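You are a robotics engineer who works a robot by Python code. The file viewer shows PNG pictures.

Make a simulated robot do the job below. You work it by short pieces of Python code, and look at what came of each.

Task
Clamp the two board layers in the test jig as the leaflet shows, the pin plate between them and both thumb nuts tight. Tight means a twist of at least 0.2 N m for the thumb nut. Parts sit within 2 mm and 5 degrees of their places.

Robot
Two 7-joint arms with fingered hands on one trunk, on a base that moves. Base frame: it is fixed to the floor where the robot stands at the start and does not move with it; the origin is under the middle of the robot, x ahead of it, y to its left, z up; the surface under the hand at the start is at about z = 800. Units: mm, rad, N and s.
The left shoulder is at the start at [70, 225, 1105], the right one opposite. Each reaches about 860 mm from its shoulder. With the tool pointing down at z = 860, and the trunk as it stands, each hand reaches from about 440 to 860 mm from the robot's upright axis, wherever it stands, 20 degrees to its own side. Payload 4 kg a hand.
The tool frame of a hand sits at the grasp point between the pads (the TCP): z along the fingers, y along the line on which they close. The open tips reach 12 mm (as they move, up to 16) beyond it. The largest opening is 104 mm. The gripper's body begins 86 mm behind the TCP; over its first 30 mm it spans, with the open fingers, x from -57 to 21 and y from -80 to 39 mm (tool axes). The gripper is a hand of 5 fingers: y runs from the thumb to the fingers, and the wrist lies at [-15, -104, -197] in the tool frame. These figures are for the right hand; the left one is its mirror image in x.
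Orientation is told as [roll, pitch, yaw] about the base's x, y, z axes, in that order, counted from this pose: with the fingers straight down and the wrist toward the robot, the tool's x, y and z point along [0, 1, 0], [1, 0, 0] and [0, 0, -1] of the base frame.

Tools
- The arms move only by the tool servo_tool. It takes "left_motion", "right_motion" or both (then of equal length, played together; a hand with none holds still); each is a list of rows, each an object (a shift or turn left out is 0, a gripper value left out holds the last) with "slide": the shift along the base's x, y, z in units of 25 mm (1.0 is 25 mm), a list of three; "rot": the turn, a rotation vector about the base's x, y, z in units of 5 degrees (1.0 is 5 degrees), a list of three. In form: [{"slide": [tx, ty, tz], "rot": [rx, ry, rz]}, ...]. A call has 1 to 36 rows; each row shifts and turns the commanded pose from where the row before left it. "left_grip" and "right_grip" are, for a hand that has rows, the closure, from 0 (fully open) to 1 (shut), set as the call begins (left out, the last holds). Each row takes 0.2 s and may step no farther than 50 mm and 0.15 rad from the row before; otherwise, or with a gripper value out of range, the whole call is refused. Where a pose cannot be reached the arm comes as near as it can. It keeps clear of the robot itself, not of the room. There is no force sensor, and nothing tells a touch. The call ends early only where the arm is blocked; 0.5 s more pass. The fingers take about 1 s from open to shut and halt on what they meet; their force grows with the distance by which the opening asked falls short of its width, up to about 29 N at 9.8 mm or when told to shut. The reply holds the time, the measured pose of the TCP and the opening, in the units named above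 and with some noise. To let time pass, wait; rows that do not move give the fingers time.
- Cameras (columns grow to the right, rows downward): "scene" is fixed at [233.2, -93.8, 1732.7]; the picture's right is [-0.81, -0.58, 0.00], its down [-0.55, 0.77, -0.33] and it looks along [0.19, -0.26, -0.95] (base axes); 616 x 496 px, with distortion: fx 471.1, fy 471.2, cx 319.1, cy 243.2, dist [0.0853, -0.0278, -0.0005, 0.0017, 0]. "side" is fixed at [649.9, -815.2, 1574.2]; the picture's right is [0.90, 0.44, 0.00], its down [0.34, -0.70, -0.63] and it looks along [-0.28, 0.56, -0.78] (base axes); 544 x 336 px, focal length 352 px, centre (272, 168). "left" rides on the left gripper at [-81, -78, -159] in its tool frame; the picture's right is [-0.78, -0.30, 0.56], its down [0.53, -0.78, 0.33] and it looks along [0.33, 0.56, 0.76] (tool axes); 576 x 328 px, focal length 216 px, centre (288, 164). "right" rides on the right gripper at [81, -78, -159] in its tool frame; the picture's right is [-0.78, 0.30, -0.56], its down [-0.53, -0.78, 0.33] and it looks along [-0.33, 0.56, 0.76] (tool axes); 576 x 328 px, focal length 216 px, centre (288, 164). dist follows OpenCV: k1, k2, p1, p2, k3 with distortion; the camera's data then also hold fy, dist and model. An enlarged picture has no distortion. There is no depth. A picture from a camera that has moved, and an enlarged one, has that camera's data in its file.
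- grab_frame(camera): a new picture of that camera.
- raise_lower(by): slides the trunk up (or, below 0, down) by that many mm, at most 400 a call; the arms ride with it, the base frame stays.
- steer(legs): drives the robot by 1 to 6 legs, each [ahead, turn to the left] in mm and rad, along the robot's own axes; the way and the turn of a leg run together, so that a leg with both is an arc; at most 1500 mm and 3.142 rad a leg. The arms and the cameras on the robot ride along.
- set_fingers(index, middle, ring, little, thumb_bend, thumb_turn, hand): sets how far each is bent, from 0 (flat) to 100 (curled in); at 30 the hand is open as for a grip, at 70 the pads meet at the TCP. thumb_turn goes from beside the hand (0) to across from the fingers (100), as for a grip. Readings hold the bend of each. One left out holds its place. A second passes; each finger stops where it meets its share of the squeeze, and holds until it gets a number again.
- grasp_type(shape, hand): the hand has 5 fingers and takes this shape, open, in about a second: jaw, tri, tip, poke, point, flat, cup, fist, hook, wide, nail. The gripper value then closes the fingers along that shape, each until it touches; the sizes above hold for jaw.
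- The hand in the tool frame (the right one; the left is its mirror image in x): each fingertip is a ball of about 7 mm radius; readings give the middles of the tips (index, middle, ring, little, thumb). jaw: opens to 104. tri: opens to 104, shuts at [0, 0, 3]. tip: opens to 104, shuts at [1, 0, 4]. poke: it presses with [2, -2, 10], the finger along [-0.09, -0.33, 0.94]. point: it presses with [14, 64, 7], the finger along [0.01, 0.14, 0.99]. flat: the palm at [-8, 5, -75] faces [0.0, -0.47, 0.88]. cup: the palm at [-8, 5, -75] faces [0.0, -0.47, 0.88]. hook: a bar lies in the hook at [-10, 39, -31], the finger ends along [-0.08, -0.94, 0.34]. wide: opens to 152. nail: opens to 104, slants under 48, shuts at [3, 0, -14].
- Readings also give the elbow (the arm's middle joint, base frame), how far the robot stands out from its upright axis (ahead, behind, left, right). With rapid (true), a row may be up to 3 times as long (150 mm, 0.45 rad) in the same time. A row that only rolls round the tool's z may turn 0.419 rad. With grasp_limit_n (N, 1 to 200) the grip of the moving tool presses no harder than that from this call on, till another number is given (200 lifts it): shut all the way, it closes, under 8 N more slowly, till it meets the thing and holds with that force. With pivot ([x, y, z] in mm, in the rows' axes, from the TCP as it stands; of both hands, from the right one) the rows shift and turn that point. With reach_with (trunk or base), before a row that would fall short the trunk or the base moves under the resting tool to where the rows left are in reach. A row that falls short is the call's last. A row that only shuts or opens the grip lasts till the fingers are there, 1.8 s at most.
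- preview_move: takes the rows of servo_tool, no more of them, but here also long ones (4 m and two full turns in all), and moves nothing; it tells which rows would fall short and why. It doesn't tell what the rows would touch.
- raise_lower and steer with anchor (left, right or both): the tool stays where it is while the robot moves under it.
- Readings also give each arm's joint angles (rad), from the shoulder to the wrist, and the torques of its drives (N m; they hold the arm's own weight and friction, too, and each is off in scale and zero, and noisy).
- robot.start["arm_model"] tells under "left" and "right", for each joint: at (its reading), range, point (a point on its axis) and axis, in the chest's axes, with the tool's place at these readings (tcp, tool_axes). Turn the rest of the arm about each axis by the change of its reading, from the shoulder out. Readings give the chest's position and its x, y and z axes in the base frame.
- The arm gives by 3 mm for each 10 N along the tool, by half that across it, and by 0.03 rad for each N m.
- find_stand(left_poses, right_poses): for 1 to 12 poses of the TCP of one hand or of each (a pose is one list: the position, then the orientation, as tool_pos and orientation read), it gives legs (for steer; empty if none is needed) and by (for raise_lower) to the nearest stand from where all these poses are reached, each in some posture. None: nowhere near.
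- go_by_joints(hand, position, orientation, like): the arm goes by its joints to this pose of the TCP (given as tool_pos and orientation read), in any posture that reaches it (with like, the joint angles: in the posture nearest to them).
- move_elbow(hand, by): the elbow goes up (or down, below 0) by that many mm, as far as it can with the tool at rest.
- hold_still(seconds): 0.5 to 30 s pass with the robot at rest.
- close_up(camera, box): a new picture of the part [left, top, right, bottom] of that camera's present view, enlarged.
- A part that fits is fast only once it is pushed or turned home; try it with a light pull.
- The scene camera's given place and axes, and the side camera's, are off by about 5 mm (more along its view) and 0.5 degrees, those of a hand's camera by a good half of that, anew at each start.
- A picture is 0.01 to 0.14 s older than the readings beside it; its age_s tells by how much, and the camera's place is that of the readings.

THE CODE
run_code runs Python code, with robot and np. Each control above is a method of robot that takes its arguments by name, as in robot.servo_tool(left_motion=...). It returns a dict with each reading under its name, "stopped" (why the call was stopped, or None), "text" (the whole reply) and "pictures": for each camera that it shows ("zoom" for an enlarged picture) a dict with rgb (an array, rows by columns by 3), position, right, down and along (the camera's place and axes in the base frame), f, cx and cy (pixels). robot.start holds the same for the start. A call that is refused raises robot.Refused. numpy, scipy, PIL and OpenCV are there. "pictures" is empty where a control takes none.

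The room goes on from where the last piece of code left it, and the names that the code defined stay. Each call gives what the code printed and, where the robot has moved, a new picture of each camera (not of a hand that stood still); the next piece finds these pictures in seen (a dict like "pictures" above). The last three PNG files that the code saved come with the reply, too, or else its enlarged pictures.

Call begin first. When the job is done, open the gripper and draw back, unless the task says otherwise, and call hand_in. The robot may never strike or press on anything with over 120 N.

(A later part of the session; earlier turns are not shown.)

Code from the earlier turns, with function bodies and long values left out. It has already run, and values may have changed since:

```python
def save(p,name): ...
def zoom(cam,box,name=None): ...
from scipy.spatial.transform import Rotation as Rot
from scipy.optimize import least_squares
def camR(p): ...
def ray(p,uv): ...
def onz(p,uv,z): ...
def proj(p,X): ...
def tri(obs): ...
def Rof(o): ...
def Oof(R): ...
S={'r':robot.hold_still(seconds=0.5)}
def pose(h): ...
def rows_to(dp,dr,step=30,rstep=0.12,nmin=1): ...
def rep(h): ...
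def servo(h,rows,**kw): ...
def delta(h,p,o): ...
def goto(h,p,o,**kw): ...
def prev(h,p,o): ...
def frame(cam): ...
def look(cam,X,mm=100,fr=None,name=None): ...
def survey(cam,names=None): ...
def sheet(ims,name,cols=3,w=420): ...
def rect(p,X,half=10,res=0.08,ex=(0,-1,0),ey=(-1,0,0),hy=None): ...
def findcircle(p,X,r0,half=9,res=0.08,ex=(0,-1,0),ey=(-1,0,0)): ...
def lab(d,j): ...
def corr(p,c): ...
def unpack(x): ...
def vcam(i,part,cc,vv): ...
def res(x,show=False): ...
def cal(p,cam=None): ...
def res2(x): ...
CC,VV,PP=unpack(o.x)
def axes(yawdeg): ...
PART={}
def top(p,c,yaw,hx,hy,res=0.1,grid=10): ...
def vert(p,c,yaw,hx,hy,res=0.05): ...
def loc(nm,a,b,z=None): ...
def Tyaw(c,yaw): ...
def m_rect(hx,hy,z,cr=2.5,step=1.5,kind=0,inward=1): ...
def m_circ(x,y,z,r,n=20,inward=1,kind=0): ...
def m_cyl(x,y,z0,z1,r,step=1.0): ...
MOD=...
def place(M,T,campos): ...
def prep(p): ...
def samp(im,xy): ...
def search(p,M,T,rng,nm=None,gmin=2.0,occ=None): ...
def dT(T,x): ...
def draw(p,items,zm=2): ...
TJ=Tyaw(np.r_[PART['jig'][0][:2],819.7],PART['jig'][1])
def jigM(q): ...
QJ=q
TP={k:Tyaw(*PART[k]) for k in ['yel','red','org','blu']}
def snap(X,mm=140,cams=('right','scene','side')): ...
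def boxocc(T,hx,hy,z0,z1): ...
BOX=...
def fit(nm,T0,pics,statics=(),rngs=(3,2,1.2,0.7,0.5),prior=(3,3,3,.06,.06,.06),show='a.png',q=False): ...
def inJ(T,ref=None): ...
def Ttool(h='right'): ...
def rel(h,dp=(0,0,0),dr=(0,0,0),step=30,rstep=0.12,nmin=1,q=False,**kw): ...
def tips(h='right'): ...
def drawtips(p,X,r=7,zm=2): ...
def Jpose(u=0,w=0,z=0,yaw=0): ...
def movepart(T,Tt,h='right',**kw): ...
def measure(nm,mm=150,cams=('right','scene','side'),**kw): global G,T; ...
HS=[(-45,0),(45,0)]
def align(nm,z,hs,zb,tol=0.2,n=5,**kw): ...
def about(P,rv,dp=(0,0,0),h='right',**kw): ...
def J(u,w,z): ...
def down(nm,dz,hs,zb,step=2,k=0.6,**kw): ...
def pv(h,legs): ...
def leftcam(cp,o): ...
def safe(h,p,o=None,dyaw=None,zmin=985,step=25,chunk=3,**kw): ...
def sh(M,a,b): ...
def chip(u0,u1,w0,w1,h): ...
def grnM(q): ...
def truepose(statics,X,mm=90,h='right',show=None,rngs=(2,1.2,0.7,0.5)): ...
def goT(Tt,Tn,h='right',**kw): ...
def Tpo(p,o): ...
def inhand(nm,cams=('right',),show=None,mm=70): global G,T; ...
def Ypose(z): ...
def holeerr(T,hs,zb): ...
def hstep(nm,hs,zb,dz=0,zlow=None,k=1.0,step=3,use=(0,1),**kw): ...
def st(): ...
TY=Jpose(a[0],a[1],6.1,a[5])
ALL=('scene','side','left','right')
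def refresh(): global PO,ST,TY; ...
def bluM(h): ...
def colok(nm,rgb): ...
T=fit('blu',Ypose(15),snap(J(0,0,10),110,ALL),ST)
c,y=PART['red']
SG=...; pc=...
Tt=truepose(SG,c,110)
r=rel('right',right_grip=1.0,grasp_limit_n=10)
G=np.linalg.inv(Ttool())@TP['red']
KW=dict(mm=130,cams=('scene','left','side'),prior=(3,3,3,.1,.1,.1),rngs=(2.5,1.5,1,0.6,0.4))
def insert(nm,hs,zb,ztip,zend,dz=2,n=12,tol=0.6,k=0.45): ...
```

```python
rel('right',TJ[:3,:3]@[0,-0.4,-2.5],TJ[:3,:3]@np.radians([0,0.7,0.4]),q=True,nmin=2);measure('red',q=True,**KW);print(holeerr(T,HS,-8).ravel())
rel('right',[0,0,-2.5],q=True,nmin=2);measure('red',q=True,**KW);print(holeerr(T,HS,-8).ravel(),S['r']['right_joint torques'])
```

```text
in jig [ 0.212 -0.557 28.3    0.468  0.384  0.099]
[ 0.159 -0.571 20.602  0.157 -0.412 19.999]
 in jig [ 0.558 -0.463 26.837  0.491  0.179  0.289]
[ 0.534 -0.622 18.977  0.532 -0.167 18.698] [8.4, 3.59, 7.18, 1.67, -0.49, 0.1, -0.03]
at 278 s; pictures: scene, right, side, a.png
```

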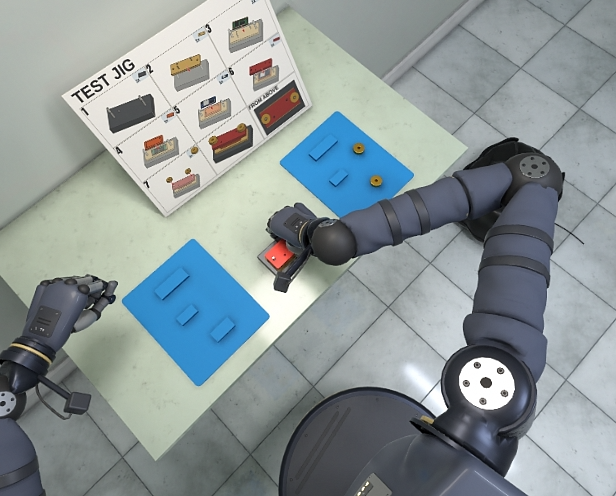

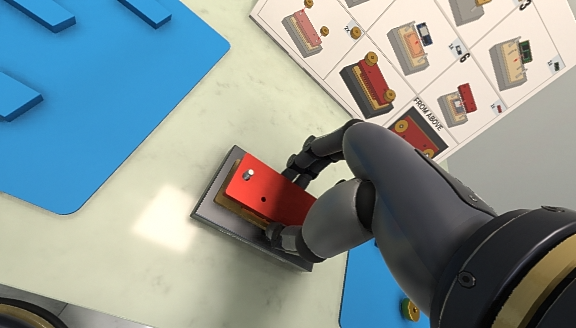

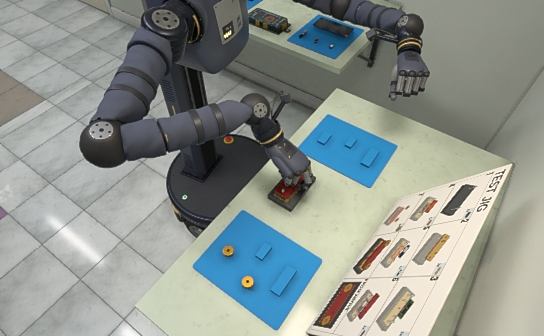

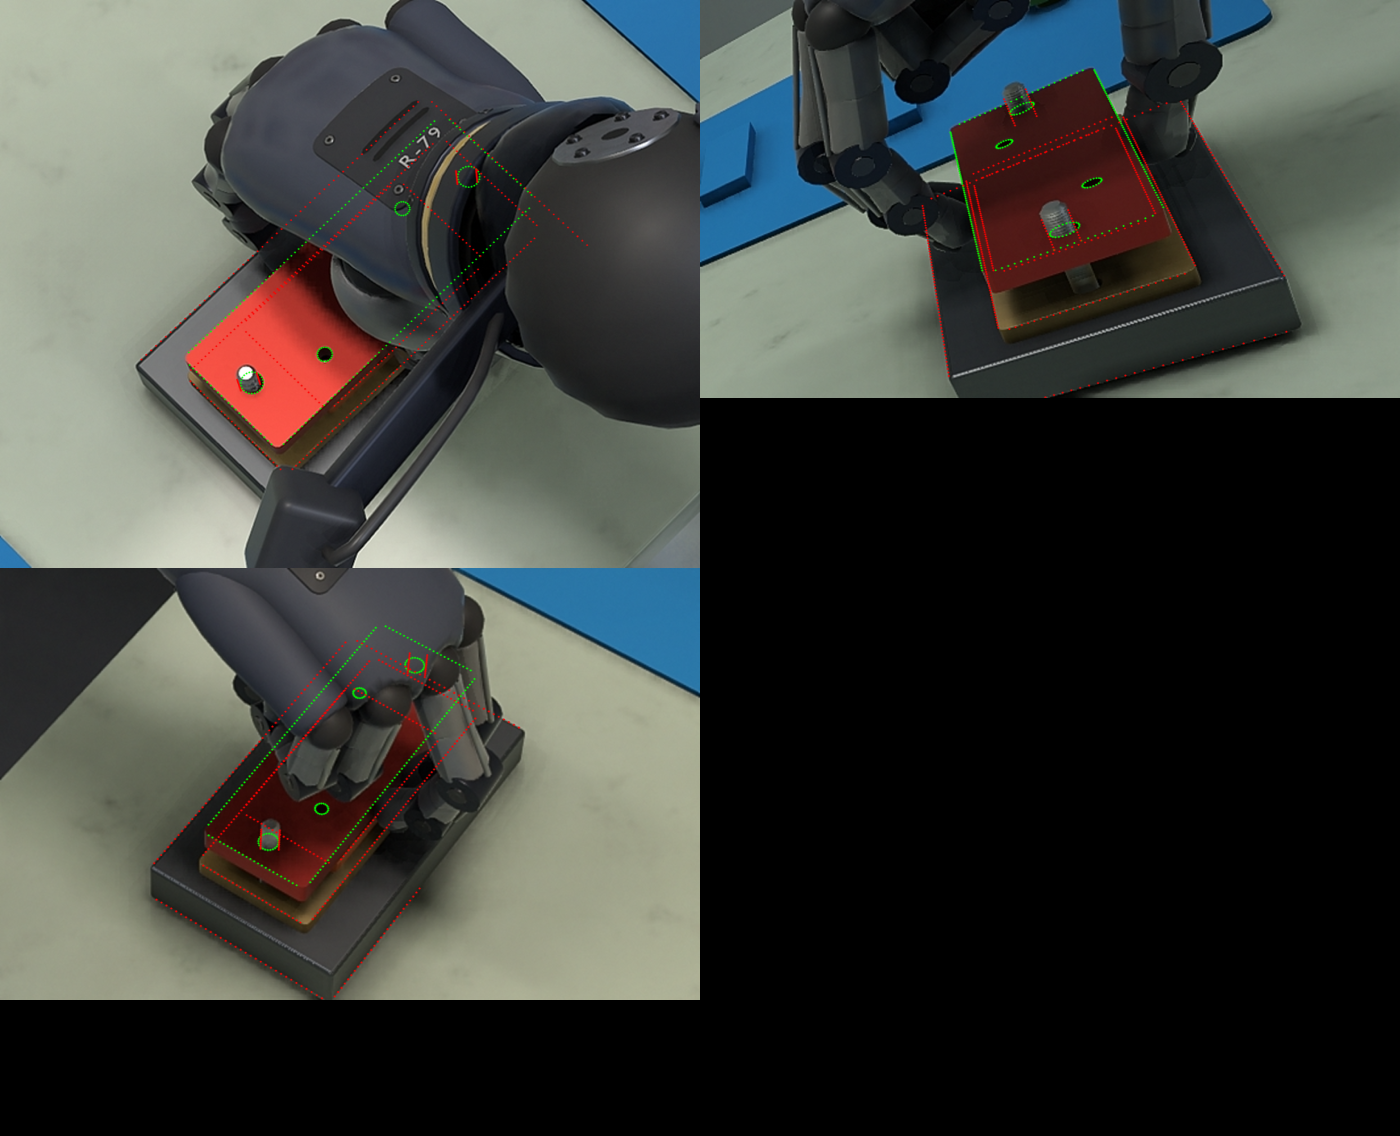

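```python
rel('right',TJ[:3,:3]@[-0.3,0,-2],q=True,nmin=2);measure('red',q=True,**KW)
r=rel('right',right_grip=0.46,nmin=2)
rel('right',[0,0,60],step=12)
goto('right',[440,-430,920],[0,0,-9.5])
T=fit('red',Jpose(z=24.3),snap(J(0,0,15),120,ALL),[('jig',TJ)]);print(inJ(T))
sheet(snap(J(0,0,15),90,('left','right')),'b.png',cols=2,w=700)
```

```text
in jig [-0.169 -0.638 24.89   0.13   0.766  0.058]
right [464.4, -303.9, 841.1] [-0.23 -0.8  -9.4 ] w 56.6 q [1.171, 1.333, -1.381, 2.285, 0.744, -1.229, 1.255] stop None t 279.9
   meas-cmd [-0.795  1.756  2.179] [ 0.132 -0.183 -0.037]
right [463.6, -302.5, 901.5] [-0.23 -0.8  -9.4 ] w 56.6 q [1.279, 1.342, -1.274, 2.313, 0.929, -1.351, 1.176] stop None t 281.4
   meas-cmd [-1.595  3.156  2.579] [ 0.132 -0.183 -0.037]
right [441.2, -432.1, 920.8] [-0.23 -0.17 -9.45] w 56.6 q [1.246, 1.696, -1.225, 2.168, 1.19, -1.066, 0.752] stop None t 282.9
   meas-cmd [-0.395  1.056  3.379] [-0.123 -0.315  0.007]
 fit scene:246/260(0.02) scene*:101/104(0.02) side:171/202(0.08) side*:111/137(0.04) left:222/232(0.04) left*:141/176(0.03) right:243/261(0.03) right*:100/100(0.03)
 sd [0.015 0.026 0.043 0.053 0.111 0.023] cam shifts [('left', array([ 0.92, -0.94, -0.63])), ('right', array([-0.16, -0.56,  0.69]))]
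[ 0.313 -0.599 24.026 -0.112 -0.    -0.021]
at 283 s; pictures: scene, right, side, a.png, b.png
```

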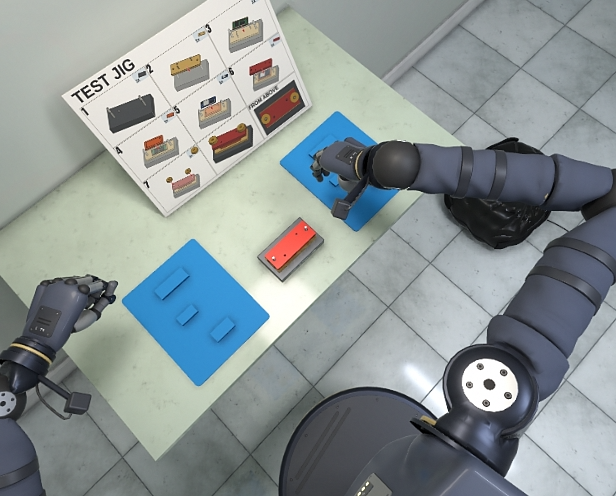

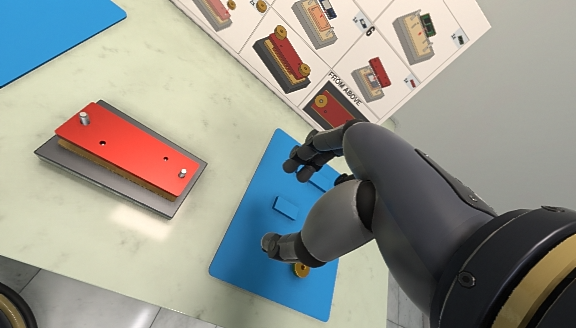

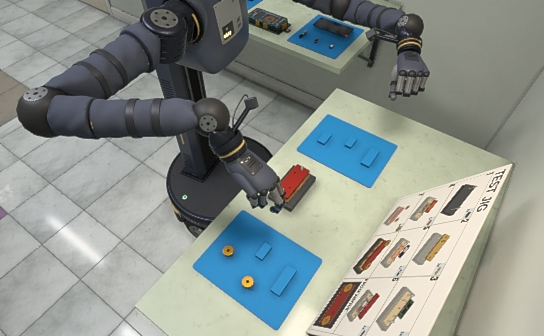

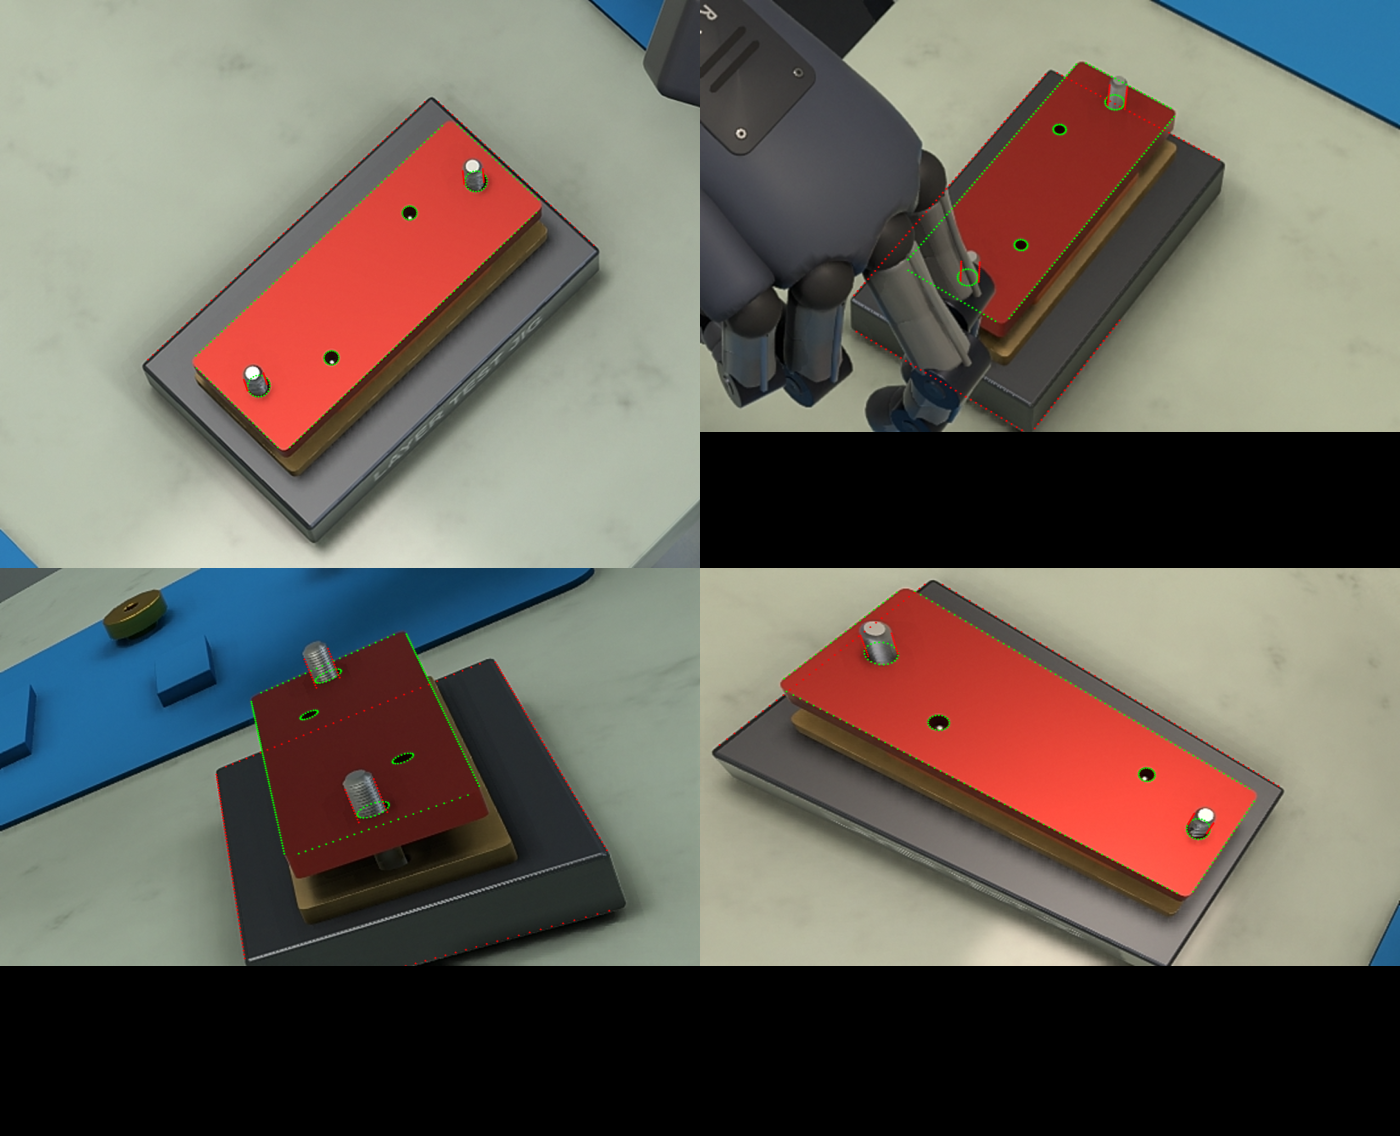

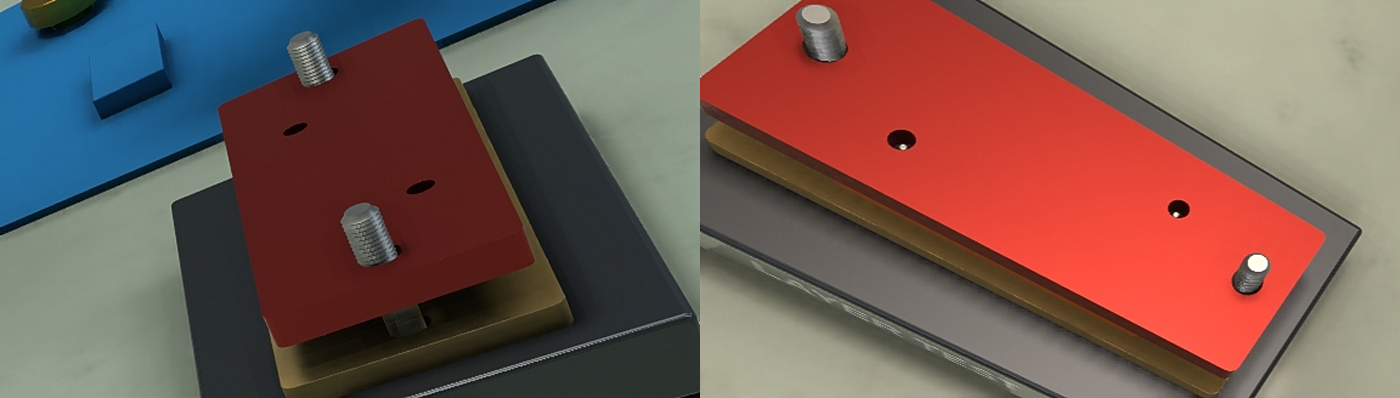

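```python
TR=T.copy()
MOD['redS']=np.vstack([m_rect(54,20,0),m_circ(-24,-9,0,2.19),m_circ(24,7,0,2.19)]);BOX['redS']=BOX['red']
_c4=colok
def colok(nm,rgb):
    if nm in('red','redS'):
        r,g,b=rgb.T;return (r>1.55*g)&(r>1.55*b)
    return _c4(nm,rgb)
def m_poly(a,z,kind,n=12,m=5):
    o=[]
    for k in range(n):
        t=2*np.pi*k/n;c,s=np.cos(t),np.sin(t)
        for d in np.linspace(-2.4,2.4,m): o.append([a*c-d*s,a*s+d*c,z,-s,c,0,-c,-s,0,kind,0])
    return np.array(o)
def nutM(q): return np.vstack([m_poly(q[0],q[1],4),m_poly(q[0],q[2],1),m_circ(0,0,0,q[3],24,kind=2)])
MOD['nut']=nutM([12.5,-0.2,-9,3.3])
def nutyaw(T0,pics):
    best=[]
    for a in range(0,30,2):
        T=dT(T0,np.r_[0,0,0,0,0,np.radians(a)]);e=[]
        for p in pics:
            i,uv,nn,sc=search(p,MOD['nut'],T,0.8,'nut');e.append(((proj(p,place(MOD['nut'][i],T,p['position'])[0])-uv)*nn).sum(1)/sc)
        e=np.concatenate(e);best.append(np.sum(np.exp(-(e/0.15)**2)))
    a=2*int(np.argmax(best));return dT(T0,np.r_[0,0,0,0,0,np.radians(a)]),a
TN={}
for k in ['nutA','nutB']:
    nv=[prep(vcam(i,k,CC,VV)) for i in [2,6,7,10,12,16,17]]
    T0,a=nutyaw(Tyaw(PP[k],0),nv)
    q=np.r_[12.5,-0.2,-9,3.3,0,0,0]
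    for rng in [1,0.6,0.4]:
        def Tq(q): return dT(T0,np.r_[q[4],q[5],0,0,0,q[6]])
        obs=[search(p,nutM(q),Tq(q),rng,'nut') for p in nv]
        def rs(q):
            M=nutM(q);return np.concatenate([((proj(p,place(M[i],Tq(q),p['position'])[0])-uv)*nn).sum(1)/sc for p,(i,uv,nn,sc) in zip(nv,obs)])
        o=least_squares(rs,q,loss='cauchy',f_scale=rng/4);q=o.x
    print(k,a,q,np.median(abs(o.fun)));TN[k]=Tq(q)
MOD['nut']=nutM(q)
sheet([draw(p,[(MOD['nut'],TN['nutB'],(255,0,255))]) for p in nv[:6]],'a.png',cols=3,w=500)
```

```text
nutA 14 [12.421 -0.069 -9.312  3.381  0.024  0.047 -0.014] 0.04303305132911186
nutB 12 [12.47  -0.136 -9.261  3.402  0.04  -0.032 -0.013] 0.07119375490715907
at 283 s; pictures: a.png
```

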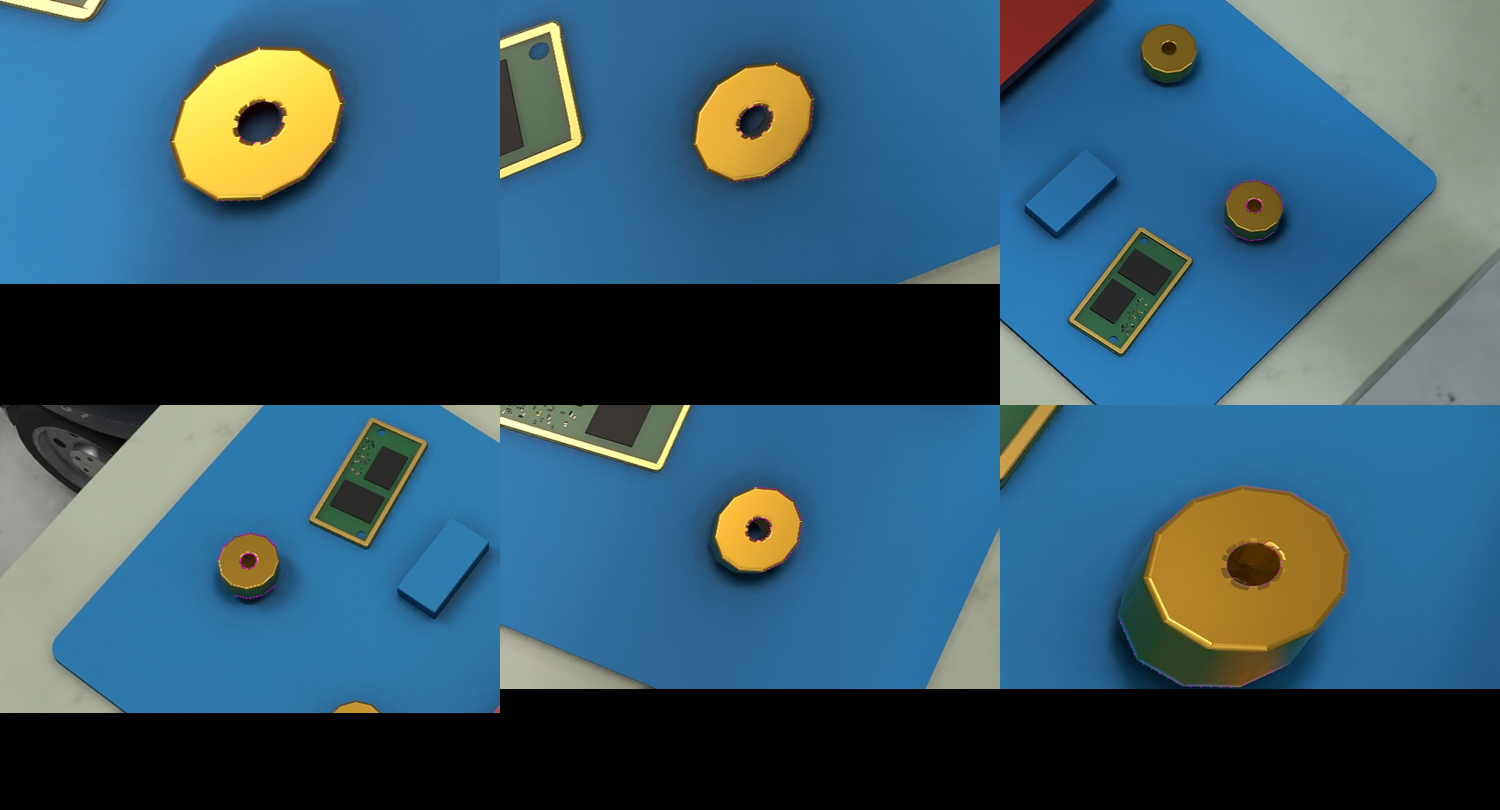

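```python
def yawof(T): return float(np.degrees(np.arctan2(T[0,0],-T[1,0])))
def picknut(k):
    global G,Tt,T
    Tn=TN[k];c=Tn[:3,3];y=yawof(Tn);y=(y+10)%30-10;print(c,y)
    rel('right',right_grip=0.56,q=True,nmin=2)
    safe('right',[c[0],c[1],890],[0,0,y],chunk=3)
    safe('right',[c[0],c[1],838],[0,0,y],step=15)
    SG=[('nut',Tn)]
    T=fit('nut',Tn,snap(c,60,ALL),prior=(2,2,.05,.002,.002,.05),rngs=(2.5,1.5,1,0.6,0.4));print(inJ(T,Tn))
    return y
y=picknut('nutB')
```

```text
[ 402.847 -537.534  817.133] 11.239648895426363
right [402.8, -538.5, 889.5] [ 0.17  0.4  11.52] w 45.5 q [1.299, 1.862, -1.435, 1.834, 1.805, -0.812, -0.312] stop None t 286.1
  elbows [[9, -548, 1131], [-1, -545, 1130]]
right [402.3, -537.5, 838.4] [ 0.11 -0.34 11.  ] w 45.5 q [1.241, 1.836, -1.548, 1.826, 1.789, -0.632, -0.33] stop None t 287.6
  elbows [[4, -545, 1127], [6, -549, 1128]]
 fit scene:63/74(0.05) side:2/15(0.55) left:63/79(0.07) right:71/74(0.02)
 sd [0.058 0.059 0.049 0.107 0.11  0.902] cam shifts [('left', array([ 0.45,  0.2 , -0.23])), ('right', array([ 0.49, -0.42,  0.11]))]
[ 0.038 -0.081 -0.001  0.01   0.03  -0.013]
at 288 s; pictures: scene, right, side, a.png
```

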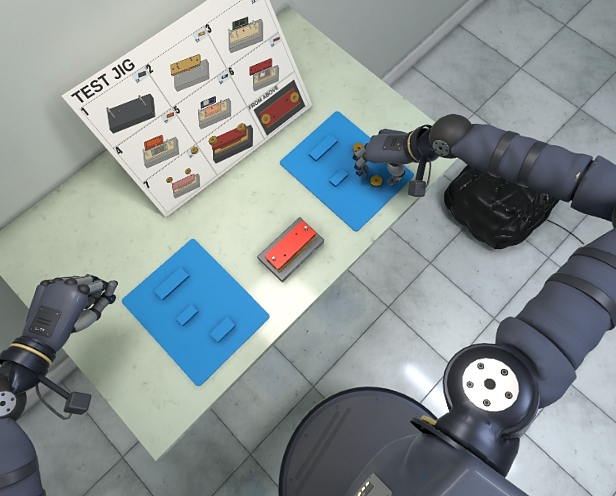

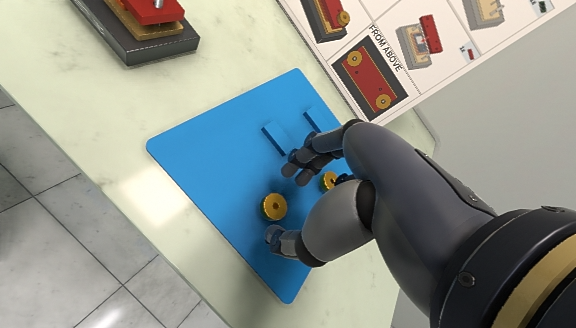

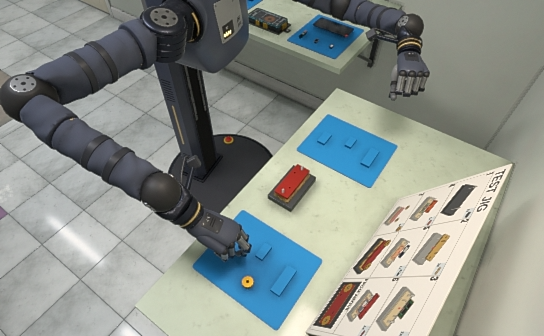

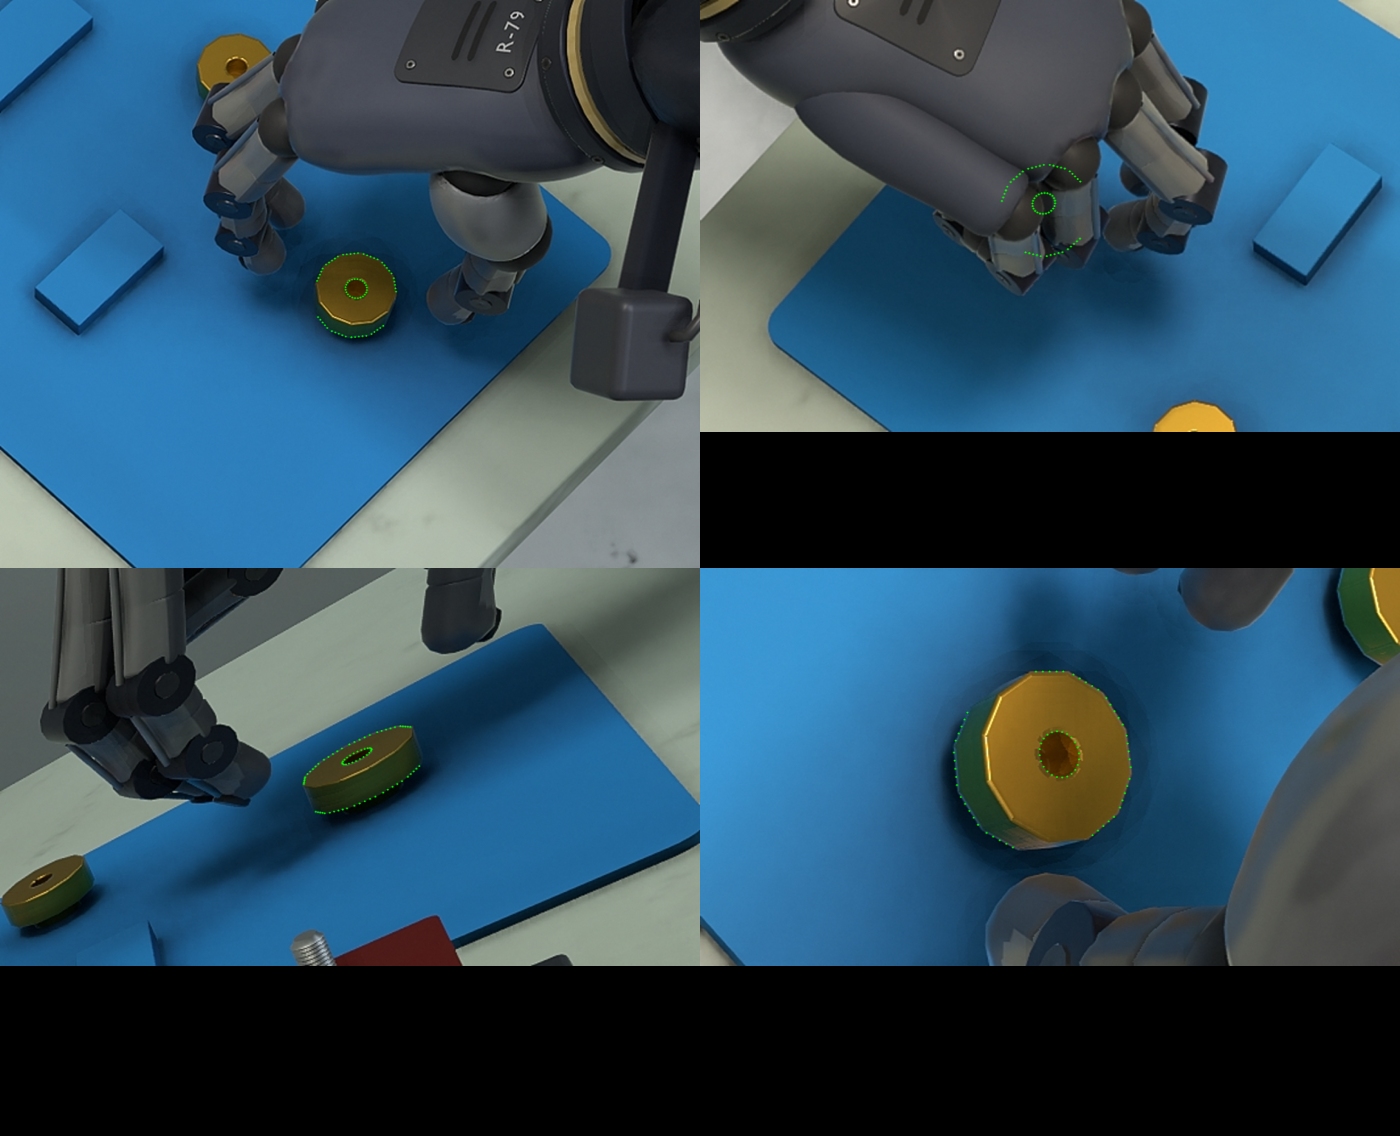

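```python
def gripnut(k,y):
    global G,Tt
    Tn=TN[k];c=Tn[:3,3];SG=[('nut',Tn)]
    Tt=truepose(SG,c,60)
    for z,g in [(822,1),(816.5,0.7),(816.5,0.6),(816.5,0.6)]:
        d=np.array([c[0],c[1],z])-Tt[:3,3]
        if z<820 and np.abs(d).max()<0.9: break
        d[:2]*=g
        if abs(d[2])<2: d[2]*=g
        rel('right',d,Rot.from_matrix(Rof(np.radians([0,0,y]))@Tt[:3,:3].T).as_rotvec()*g,step=5,q=True,nmin=2);Tt=truepose(SG,c,60)
    r=rel('right',right_grip=1.0,grasp_limit_n=10);print(r['right_fingertips'])
    G=np.linalg.inv(Ttool())@Tn
    rel('right',[0,0,24],step=8,q=True)
    inhand('nut',('right','scene','left','side'),show='a.png',mm=60)
gripnut('nutB',y)
```

```text
true [ 402.928 -537.932  838.612] [ 0.088 -0.371 11.001] read [ 402.3 -537.5  838.4]
  true [ 404.965 -535.93   819.695] [-0.119  0.131 11.478] read [ 403.7 -535.7  820.1]
  true [ 400.988 -537.953  816.743] [-0.097  0.208 11.449] read [ 401.2 -537.7  817.6]
  true [ 402.683 -537.726  817.413] [ 0.133 -0.013 11.016] read [ 402.1 -537.9  817.9]
  true [ 402.344 -538.25   816.267] [ 0.049 -0.026 10.98 ] read [ 401.5 -536.9  816.1]
right [401.8, -536.9, 816.0] [ 0.11  0.   11.  ] w 17.4 q [1.216, 1.813, -1.588, 1.806, 1.792, -0.574, -0.347] stop None t 292.6
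   meas-cmd [-1.141  1.38   1.379] [ 0.253 -0.044 -0.037]
[[8.8, 17.0, 4.1], [-8.6, 16.3, 3.8], [-24.4, -7.2, -56.9], [-35.5, -8.1, -62.9], [-0.9, -17.0, 2.8]]
  G [0.023 0.453 2.203] [-0.621 -1.441 -0.331] w 18.5 [9.5, 16.0, 4.5] [-0.9, -17.0, 2.8]
at 294 s; pictures: scene, right, side, a.png
```

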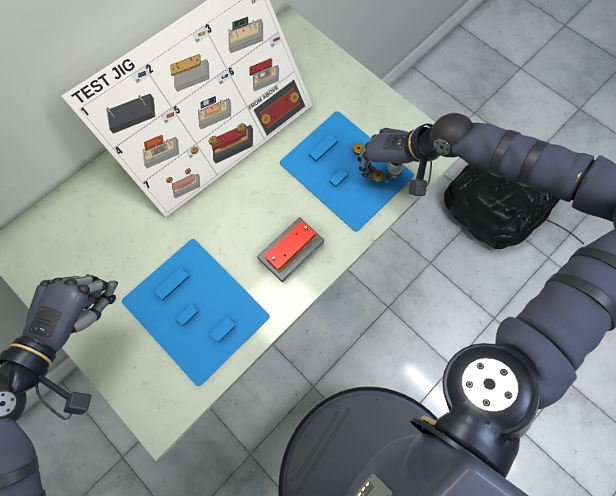

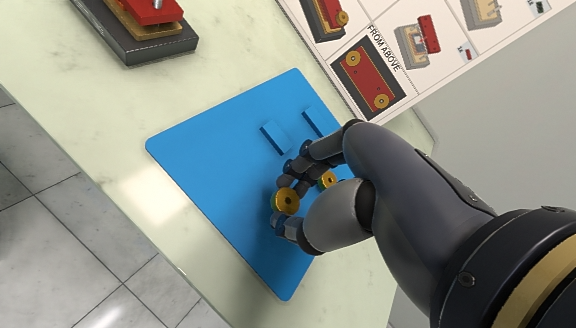

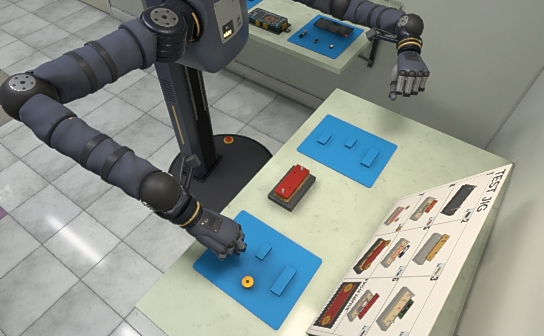

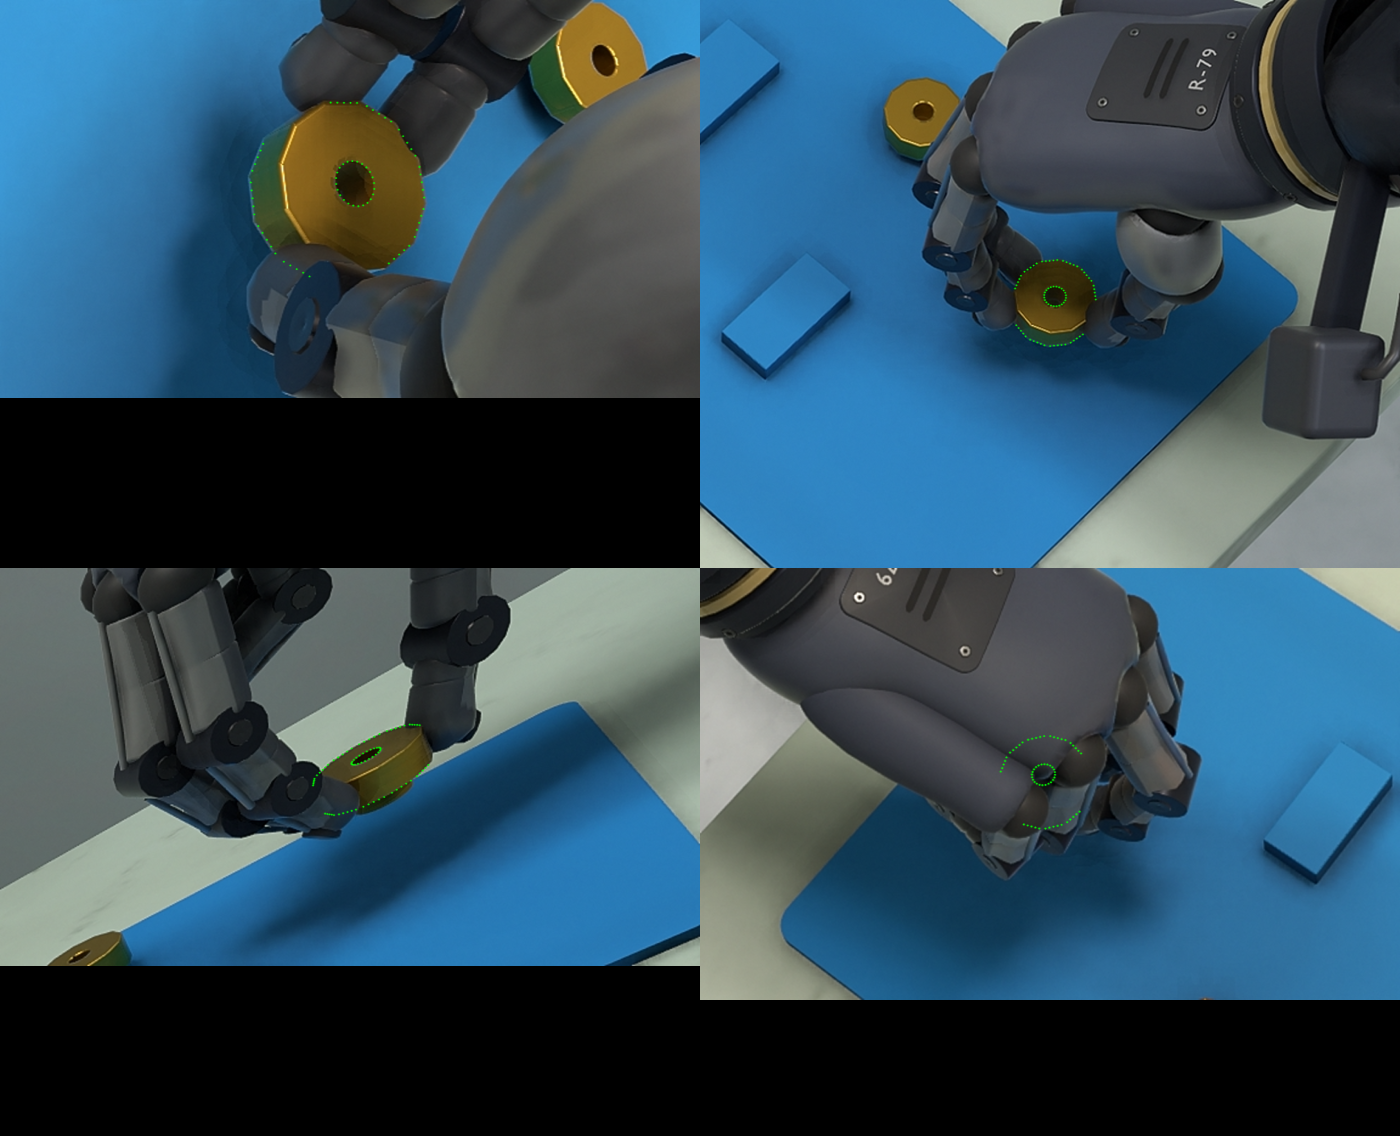

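```python
ST=[('jig',TJ),('redS',TR)]
def nutpose(u,z,T):
    a=yawof(T)-PART['jig'][1];return Jpose(u,0,z,a)
def nmeasure(u,cams=ALL,show='a.png',q=True,mm=90,rngs=(2.5,1.5,1,0.6,0.4),T0=None,prior=(3,3,3,.05,.05,.1)):
    global G,T
    T0=Ttool()@G if T0 is None else T0
    T=fit('nut',T0,snap(J(u*0.8,0,35),mm,cams),ST,rngs=rngs,show=show,q=q,prior=prior)
    G=np.linalg.inv(Ttool())@T;Dm=np.linalg.inv(TJ)@T
    b=(Dm@[0,0,-14,1])[:3]-[u,0,0];ax=np.degrees(Dm[:2,2])
    print(f"  nut top {Dm[:3,3]-[u,0,0]} bottom {b} tilt {ax} yaw {yawof(T):.1f} G {G[:3,3]} w {S['r']['right_width']}")
    return b,ax
rel('right',[0,0,55],step=15,q=True)
p=J(-45,0,78)
safe('right',p,[0,0,-5])
Tc=Ttool()@G
movepart(Tc,nutpose(-45,61,Tc),step=8)
nmeasure(-45,q=False);
```

```text
right [469.5, -261.3, 898.9] [-0.11 -0.17 -4.64] w 18.5 q [1.248, 1.216, -1.237, 2.304, 0.918, -1.401, 1.169] stop None t 299.1
  elbows [[15, -548, 1134], [57, -555, 1118], [117, -552, 1093], [198, -526, 1066]]
right [468.8, -262.5, 881.8] [ 1.26 -0.4  -4.58] w 18.5 q [1.201, 1.234, -1.253, 2.306, 0.869, -1.339, 1.19] stop None t 300.2
   meas-cmd [-2.357 -0.167  3.082] [-0.059 -0.044  0.377]
 fit scene:4/21(0.34) scene*:18/48(0.19) scene*:30/30(0.02) side:10/31(0.24) side*:109/115(0.05) side*:187/206(0.08) left:7/31(0.47) left*:131/147(0.04) left*:116/118(0.02) right:55/68(0.09) right*:0/6(0.41) right*:65/66(0.03)
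 sd [0.092 0.093 0.108 0.832 0.964 1.841] cam shifts [('left', array([ 1.31, -0.67, -0.38])), ('right', array([ 0.93, -1.44, -0.92]))]
  nut top [ 2.55   1.193 62.075] bottom [ 2.794  1.159 48.078] tilt [-1.     0.141] yaw -5.3 G [-0.977  2.442  0.02 ] w 18.5
at 300 s; pictures: scene, right, side, a.png
```

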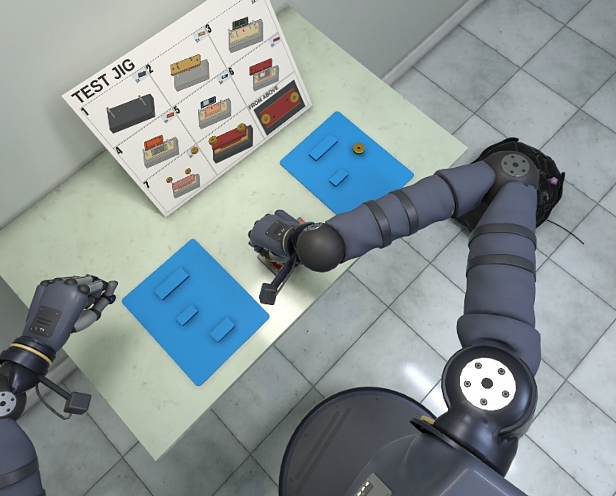

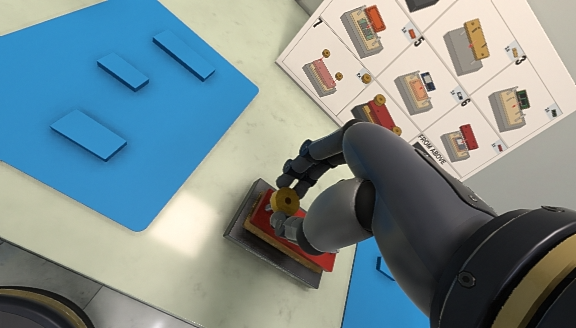

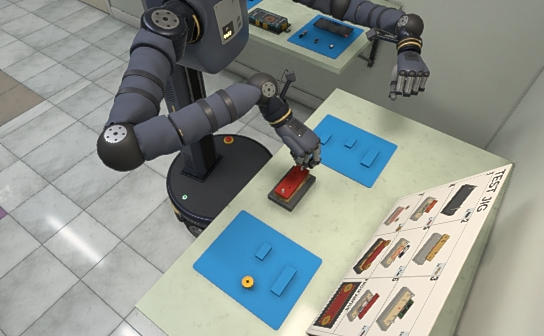

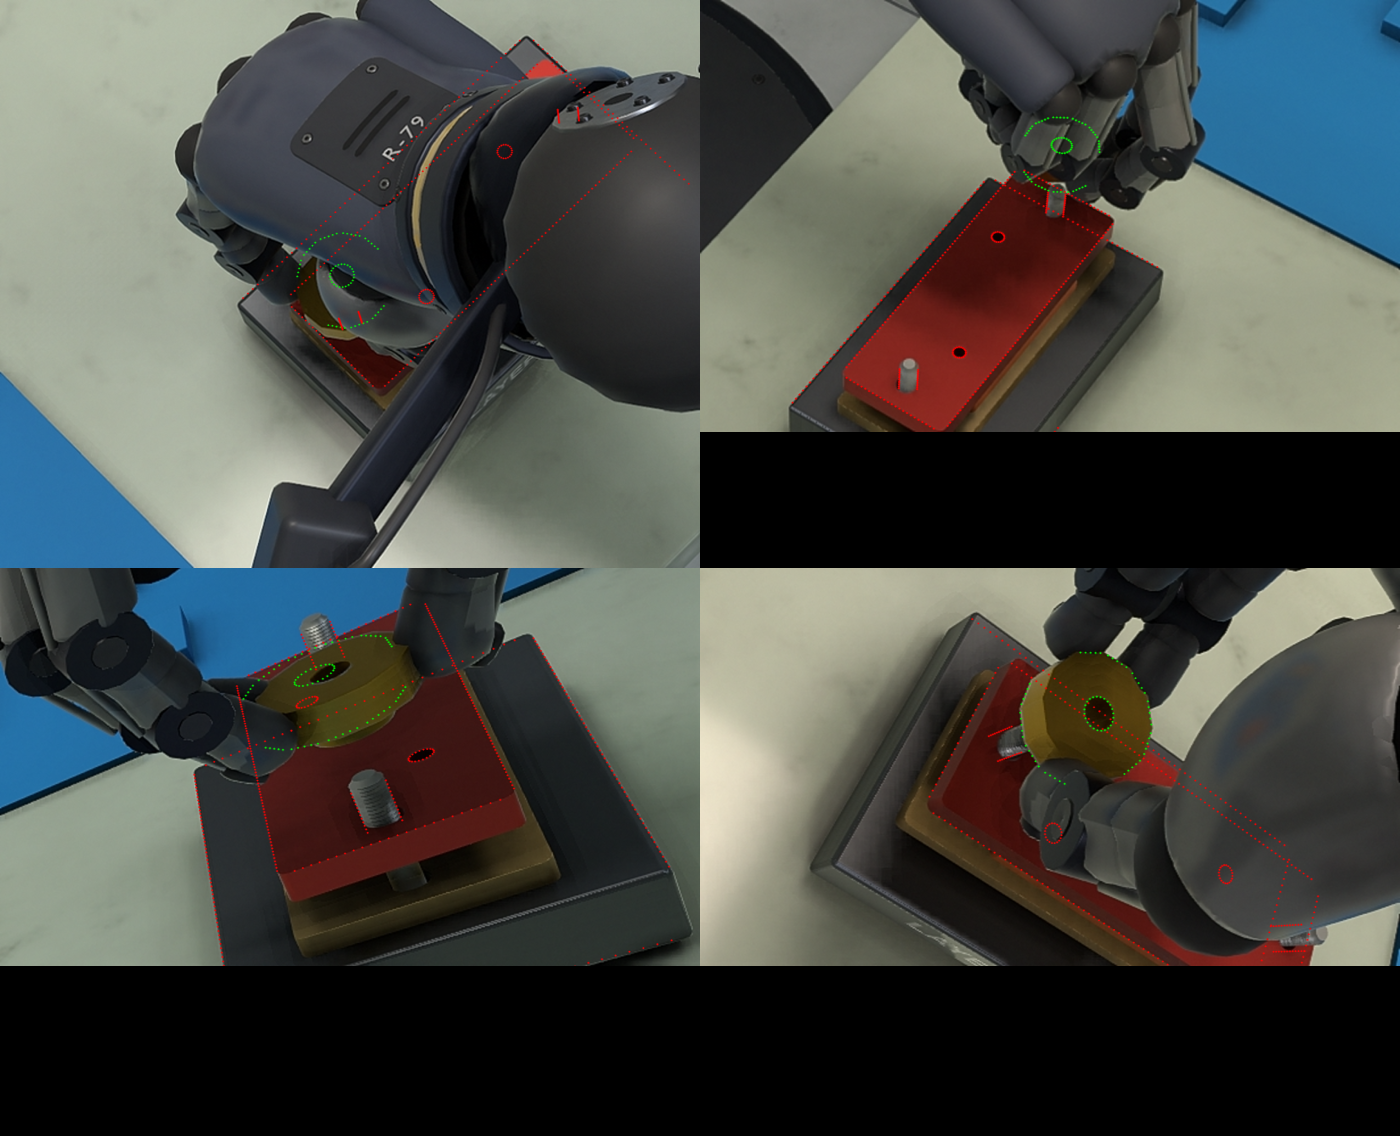

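```python
def regcams(pics):
    fit(None,np.eye(4),pics,ST,rngs=(2,1.2,0.7,0.4),show=None,q=True);return S['pics']
def nutscore(T,pics,rng=0.5):
    s=[]
    for p in pics:
        i,uv,nn,sc=search(p,MOD['nut'],T,rng,'nut');e=((proj(p,place(MOD['nut'][i],T,p['position'])[0])-uv)*nn).sum(1)/sc
        s.append(np.exp(-(e/0.15)**2).sum())
    return np.array(s)
def nutfit(T0,pics,rngs=(1.5,1,0.6,0.4),pr=np.array([3,3,3,.04,.04,.1])):
    x=np.zeros(6);M=MOD['nut']
    for rng in rngs:
        obs=[search(p,M,dT(T0,x),rng,'nut') for p in pics];c=rng/4
        def rs(x):
            T=dT(T0,x);e=np.concatenate([((proj(p,place(M[i],T,p['position'])[0])-uv)*nn).sum(1)/sc for p,(i,uv,nn,sc) in zip(pics,obs)])
            return np.concatenate([np.sign(e)*c*np.sqrt(np.log1p((e/c)**2))/0.25,x/pr])
        x=least_squares(rs,x,x_scale=pr,max_nfev=10).x
    return dT(T0,x)
def nmeasure(u,cams=('right','left'),show='a.png',T0=None,starts=(-3,-1.5,0,1.5,3),mm=75):
    global G,T
    T0=Ttool()@G if T0 is None else T0
    pics=regcams(snap(J(u*0.85,0,36),mm,cams))
    v=pics[0]['position']-T0[:3,3];v/=np.linalg.norm(v)
    T1=nutfit(T0,pics[:1],rngs=(2.5,1.5,0.8,0.5),pr=np.array([3,3,3,.01,.01,.1]));T1=dT(T1,np.r_[-v*((T1[:3,3]-T0[:3,3])@v),0,0,0])
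    C=[nutfit(dT(T1,np.r_[v*s,0,0,0]),pics) for s in starts];sc=[nutscore(t,pics) for t in C];j=int(np.argmax([s.sum() for s in sc]));T=C[j]
    G=np.linalg.inv(Ttool())@T;Dm=np.linalg.inv(TJ)@T
    b=(Dm@[0,0,-14,1])[:3]-[u,0,0];ax=np.degrees(Dm[:2,2])
    print(f"  nut top z {Dm[2,3]:.2f} bottom {b} tilt {ax} yaw {yawof(T):.1f} G {G[:3,3]} w {S['r']['right_width']} score {sc[j].round()}")
    if show: sheet([draw(p,[(MOD['nut'],T,(0,255,0))]+[(MOD[sn],Ts,(0,128,255)) for sn,Ts in ST]) for p in pics],show,cols=2,w=800)
    return b,ax
nmeasure(-45);
```

```text
nut top z 64.49 bottom [ 1.954  0.221 50.497] tilt [-0.801  0.659] yaw -4.8 G [-0.066  1.718 -2.385] w 18.5 score [52. 10.]
at 300 s; pictures: a.png
```

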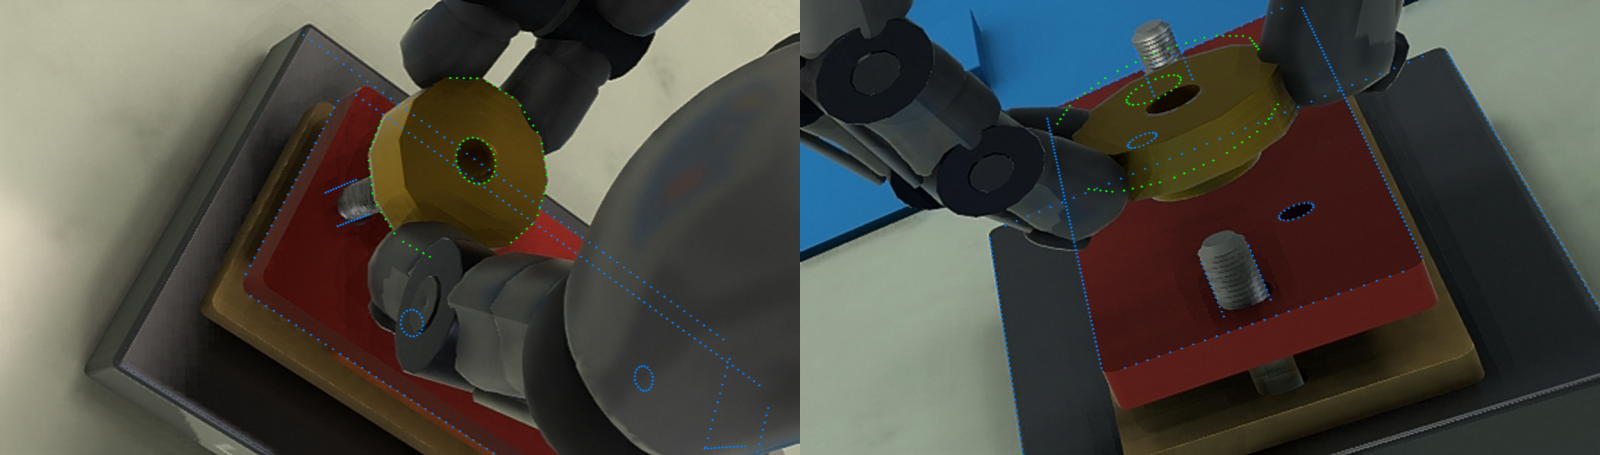

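```python
def place(M,T,campos):
    P=M[:,:3]@T[:3,:3].T+T[:3,3];t=M[:,3:6]@T[:3,:3].T;n=M[:,6:9]@T[:3,:3].T;k=M[:,9]
    v=campos-P;v/=np.linalg.norm(v,axis=1)[:,None]
    vis=np.ones(len(M),bool);f=(v*n).sum(1)
    vis[k==1]=f[k==1]<-0.25
    vis[k==5]=f[k==5]<-0.02
    vis[k==4]=f[k==4]>0.02
    c=k==3
    if c.any():
        s=np.cross(t[c],v[c]);s/=np.linalg.norm(s,axis=1)[:,None];s*=M[c,6:7]
        P[c]+=s*M[c,10:11];n[c]=-s
    return P,t,n,vis
MOD['redS']=np.vstack([m_rect(54,20,0,kind=4),m_rect(54,20,-8,kind=5),m_circ(-24,-9,0,2.19),m_circ(24,7,0,2.19)])
MOD['yelB']=m_rect(54,22,-6,kind=5)
MOD['jig']=np.vstack([jigM(QJ),m_cyl(-45,0,27,34,3),m_cyl(45,0,27,34,3)])
MOD['nut']=np.vstack([m_poly(12.45,-0.1,4),m_poly(12.45,-9.3,5),m_circ(0,0,0,3.35,24,kind=2)])
ST=[('jig',TJ),('redS',TR),('yelB',TY)]
pics=snap(J(0,0,20),130,('scene','side','left','right'))
nmeasure(-45);
```

```text
nut top z 65.86 bottom [ 1.665  1.507 51.876] tilt [2.585 0.471] yaw -4.8 G [-0.678  2.917 -3.756] w 18.5 score [18. 11.]
at 300 s; pictures: a.png
```

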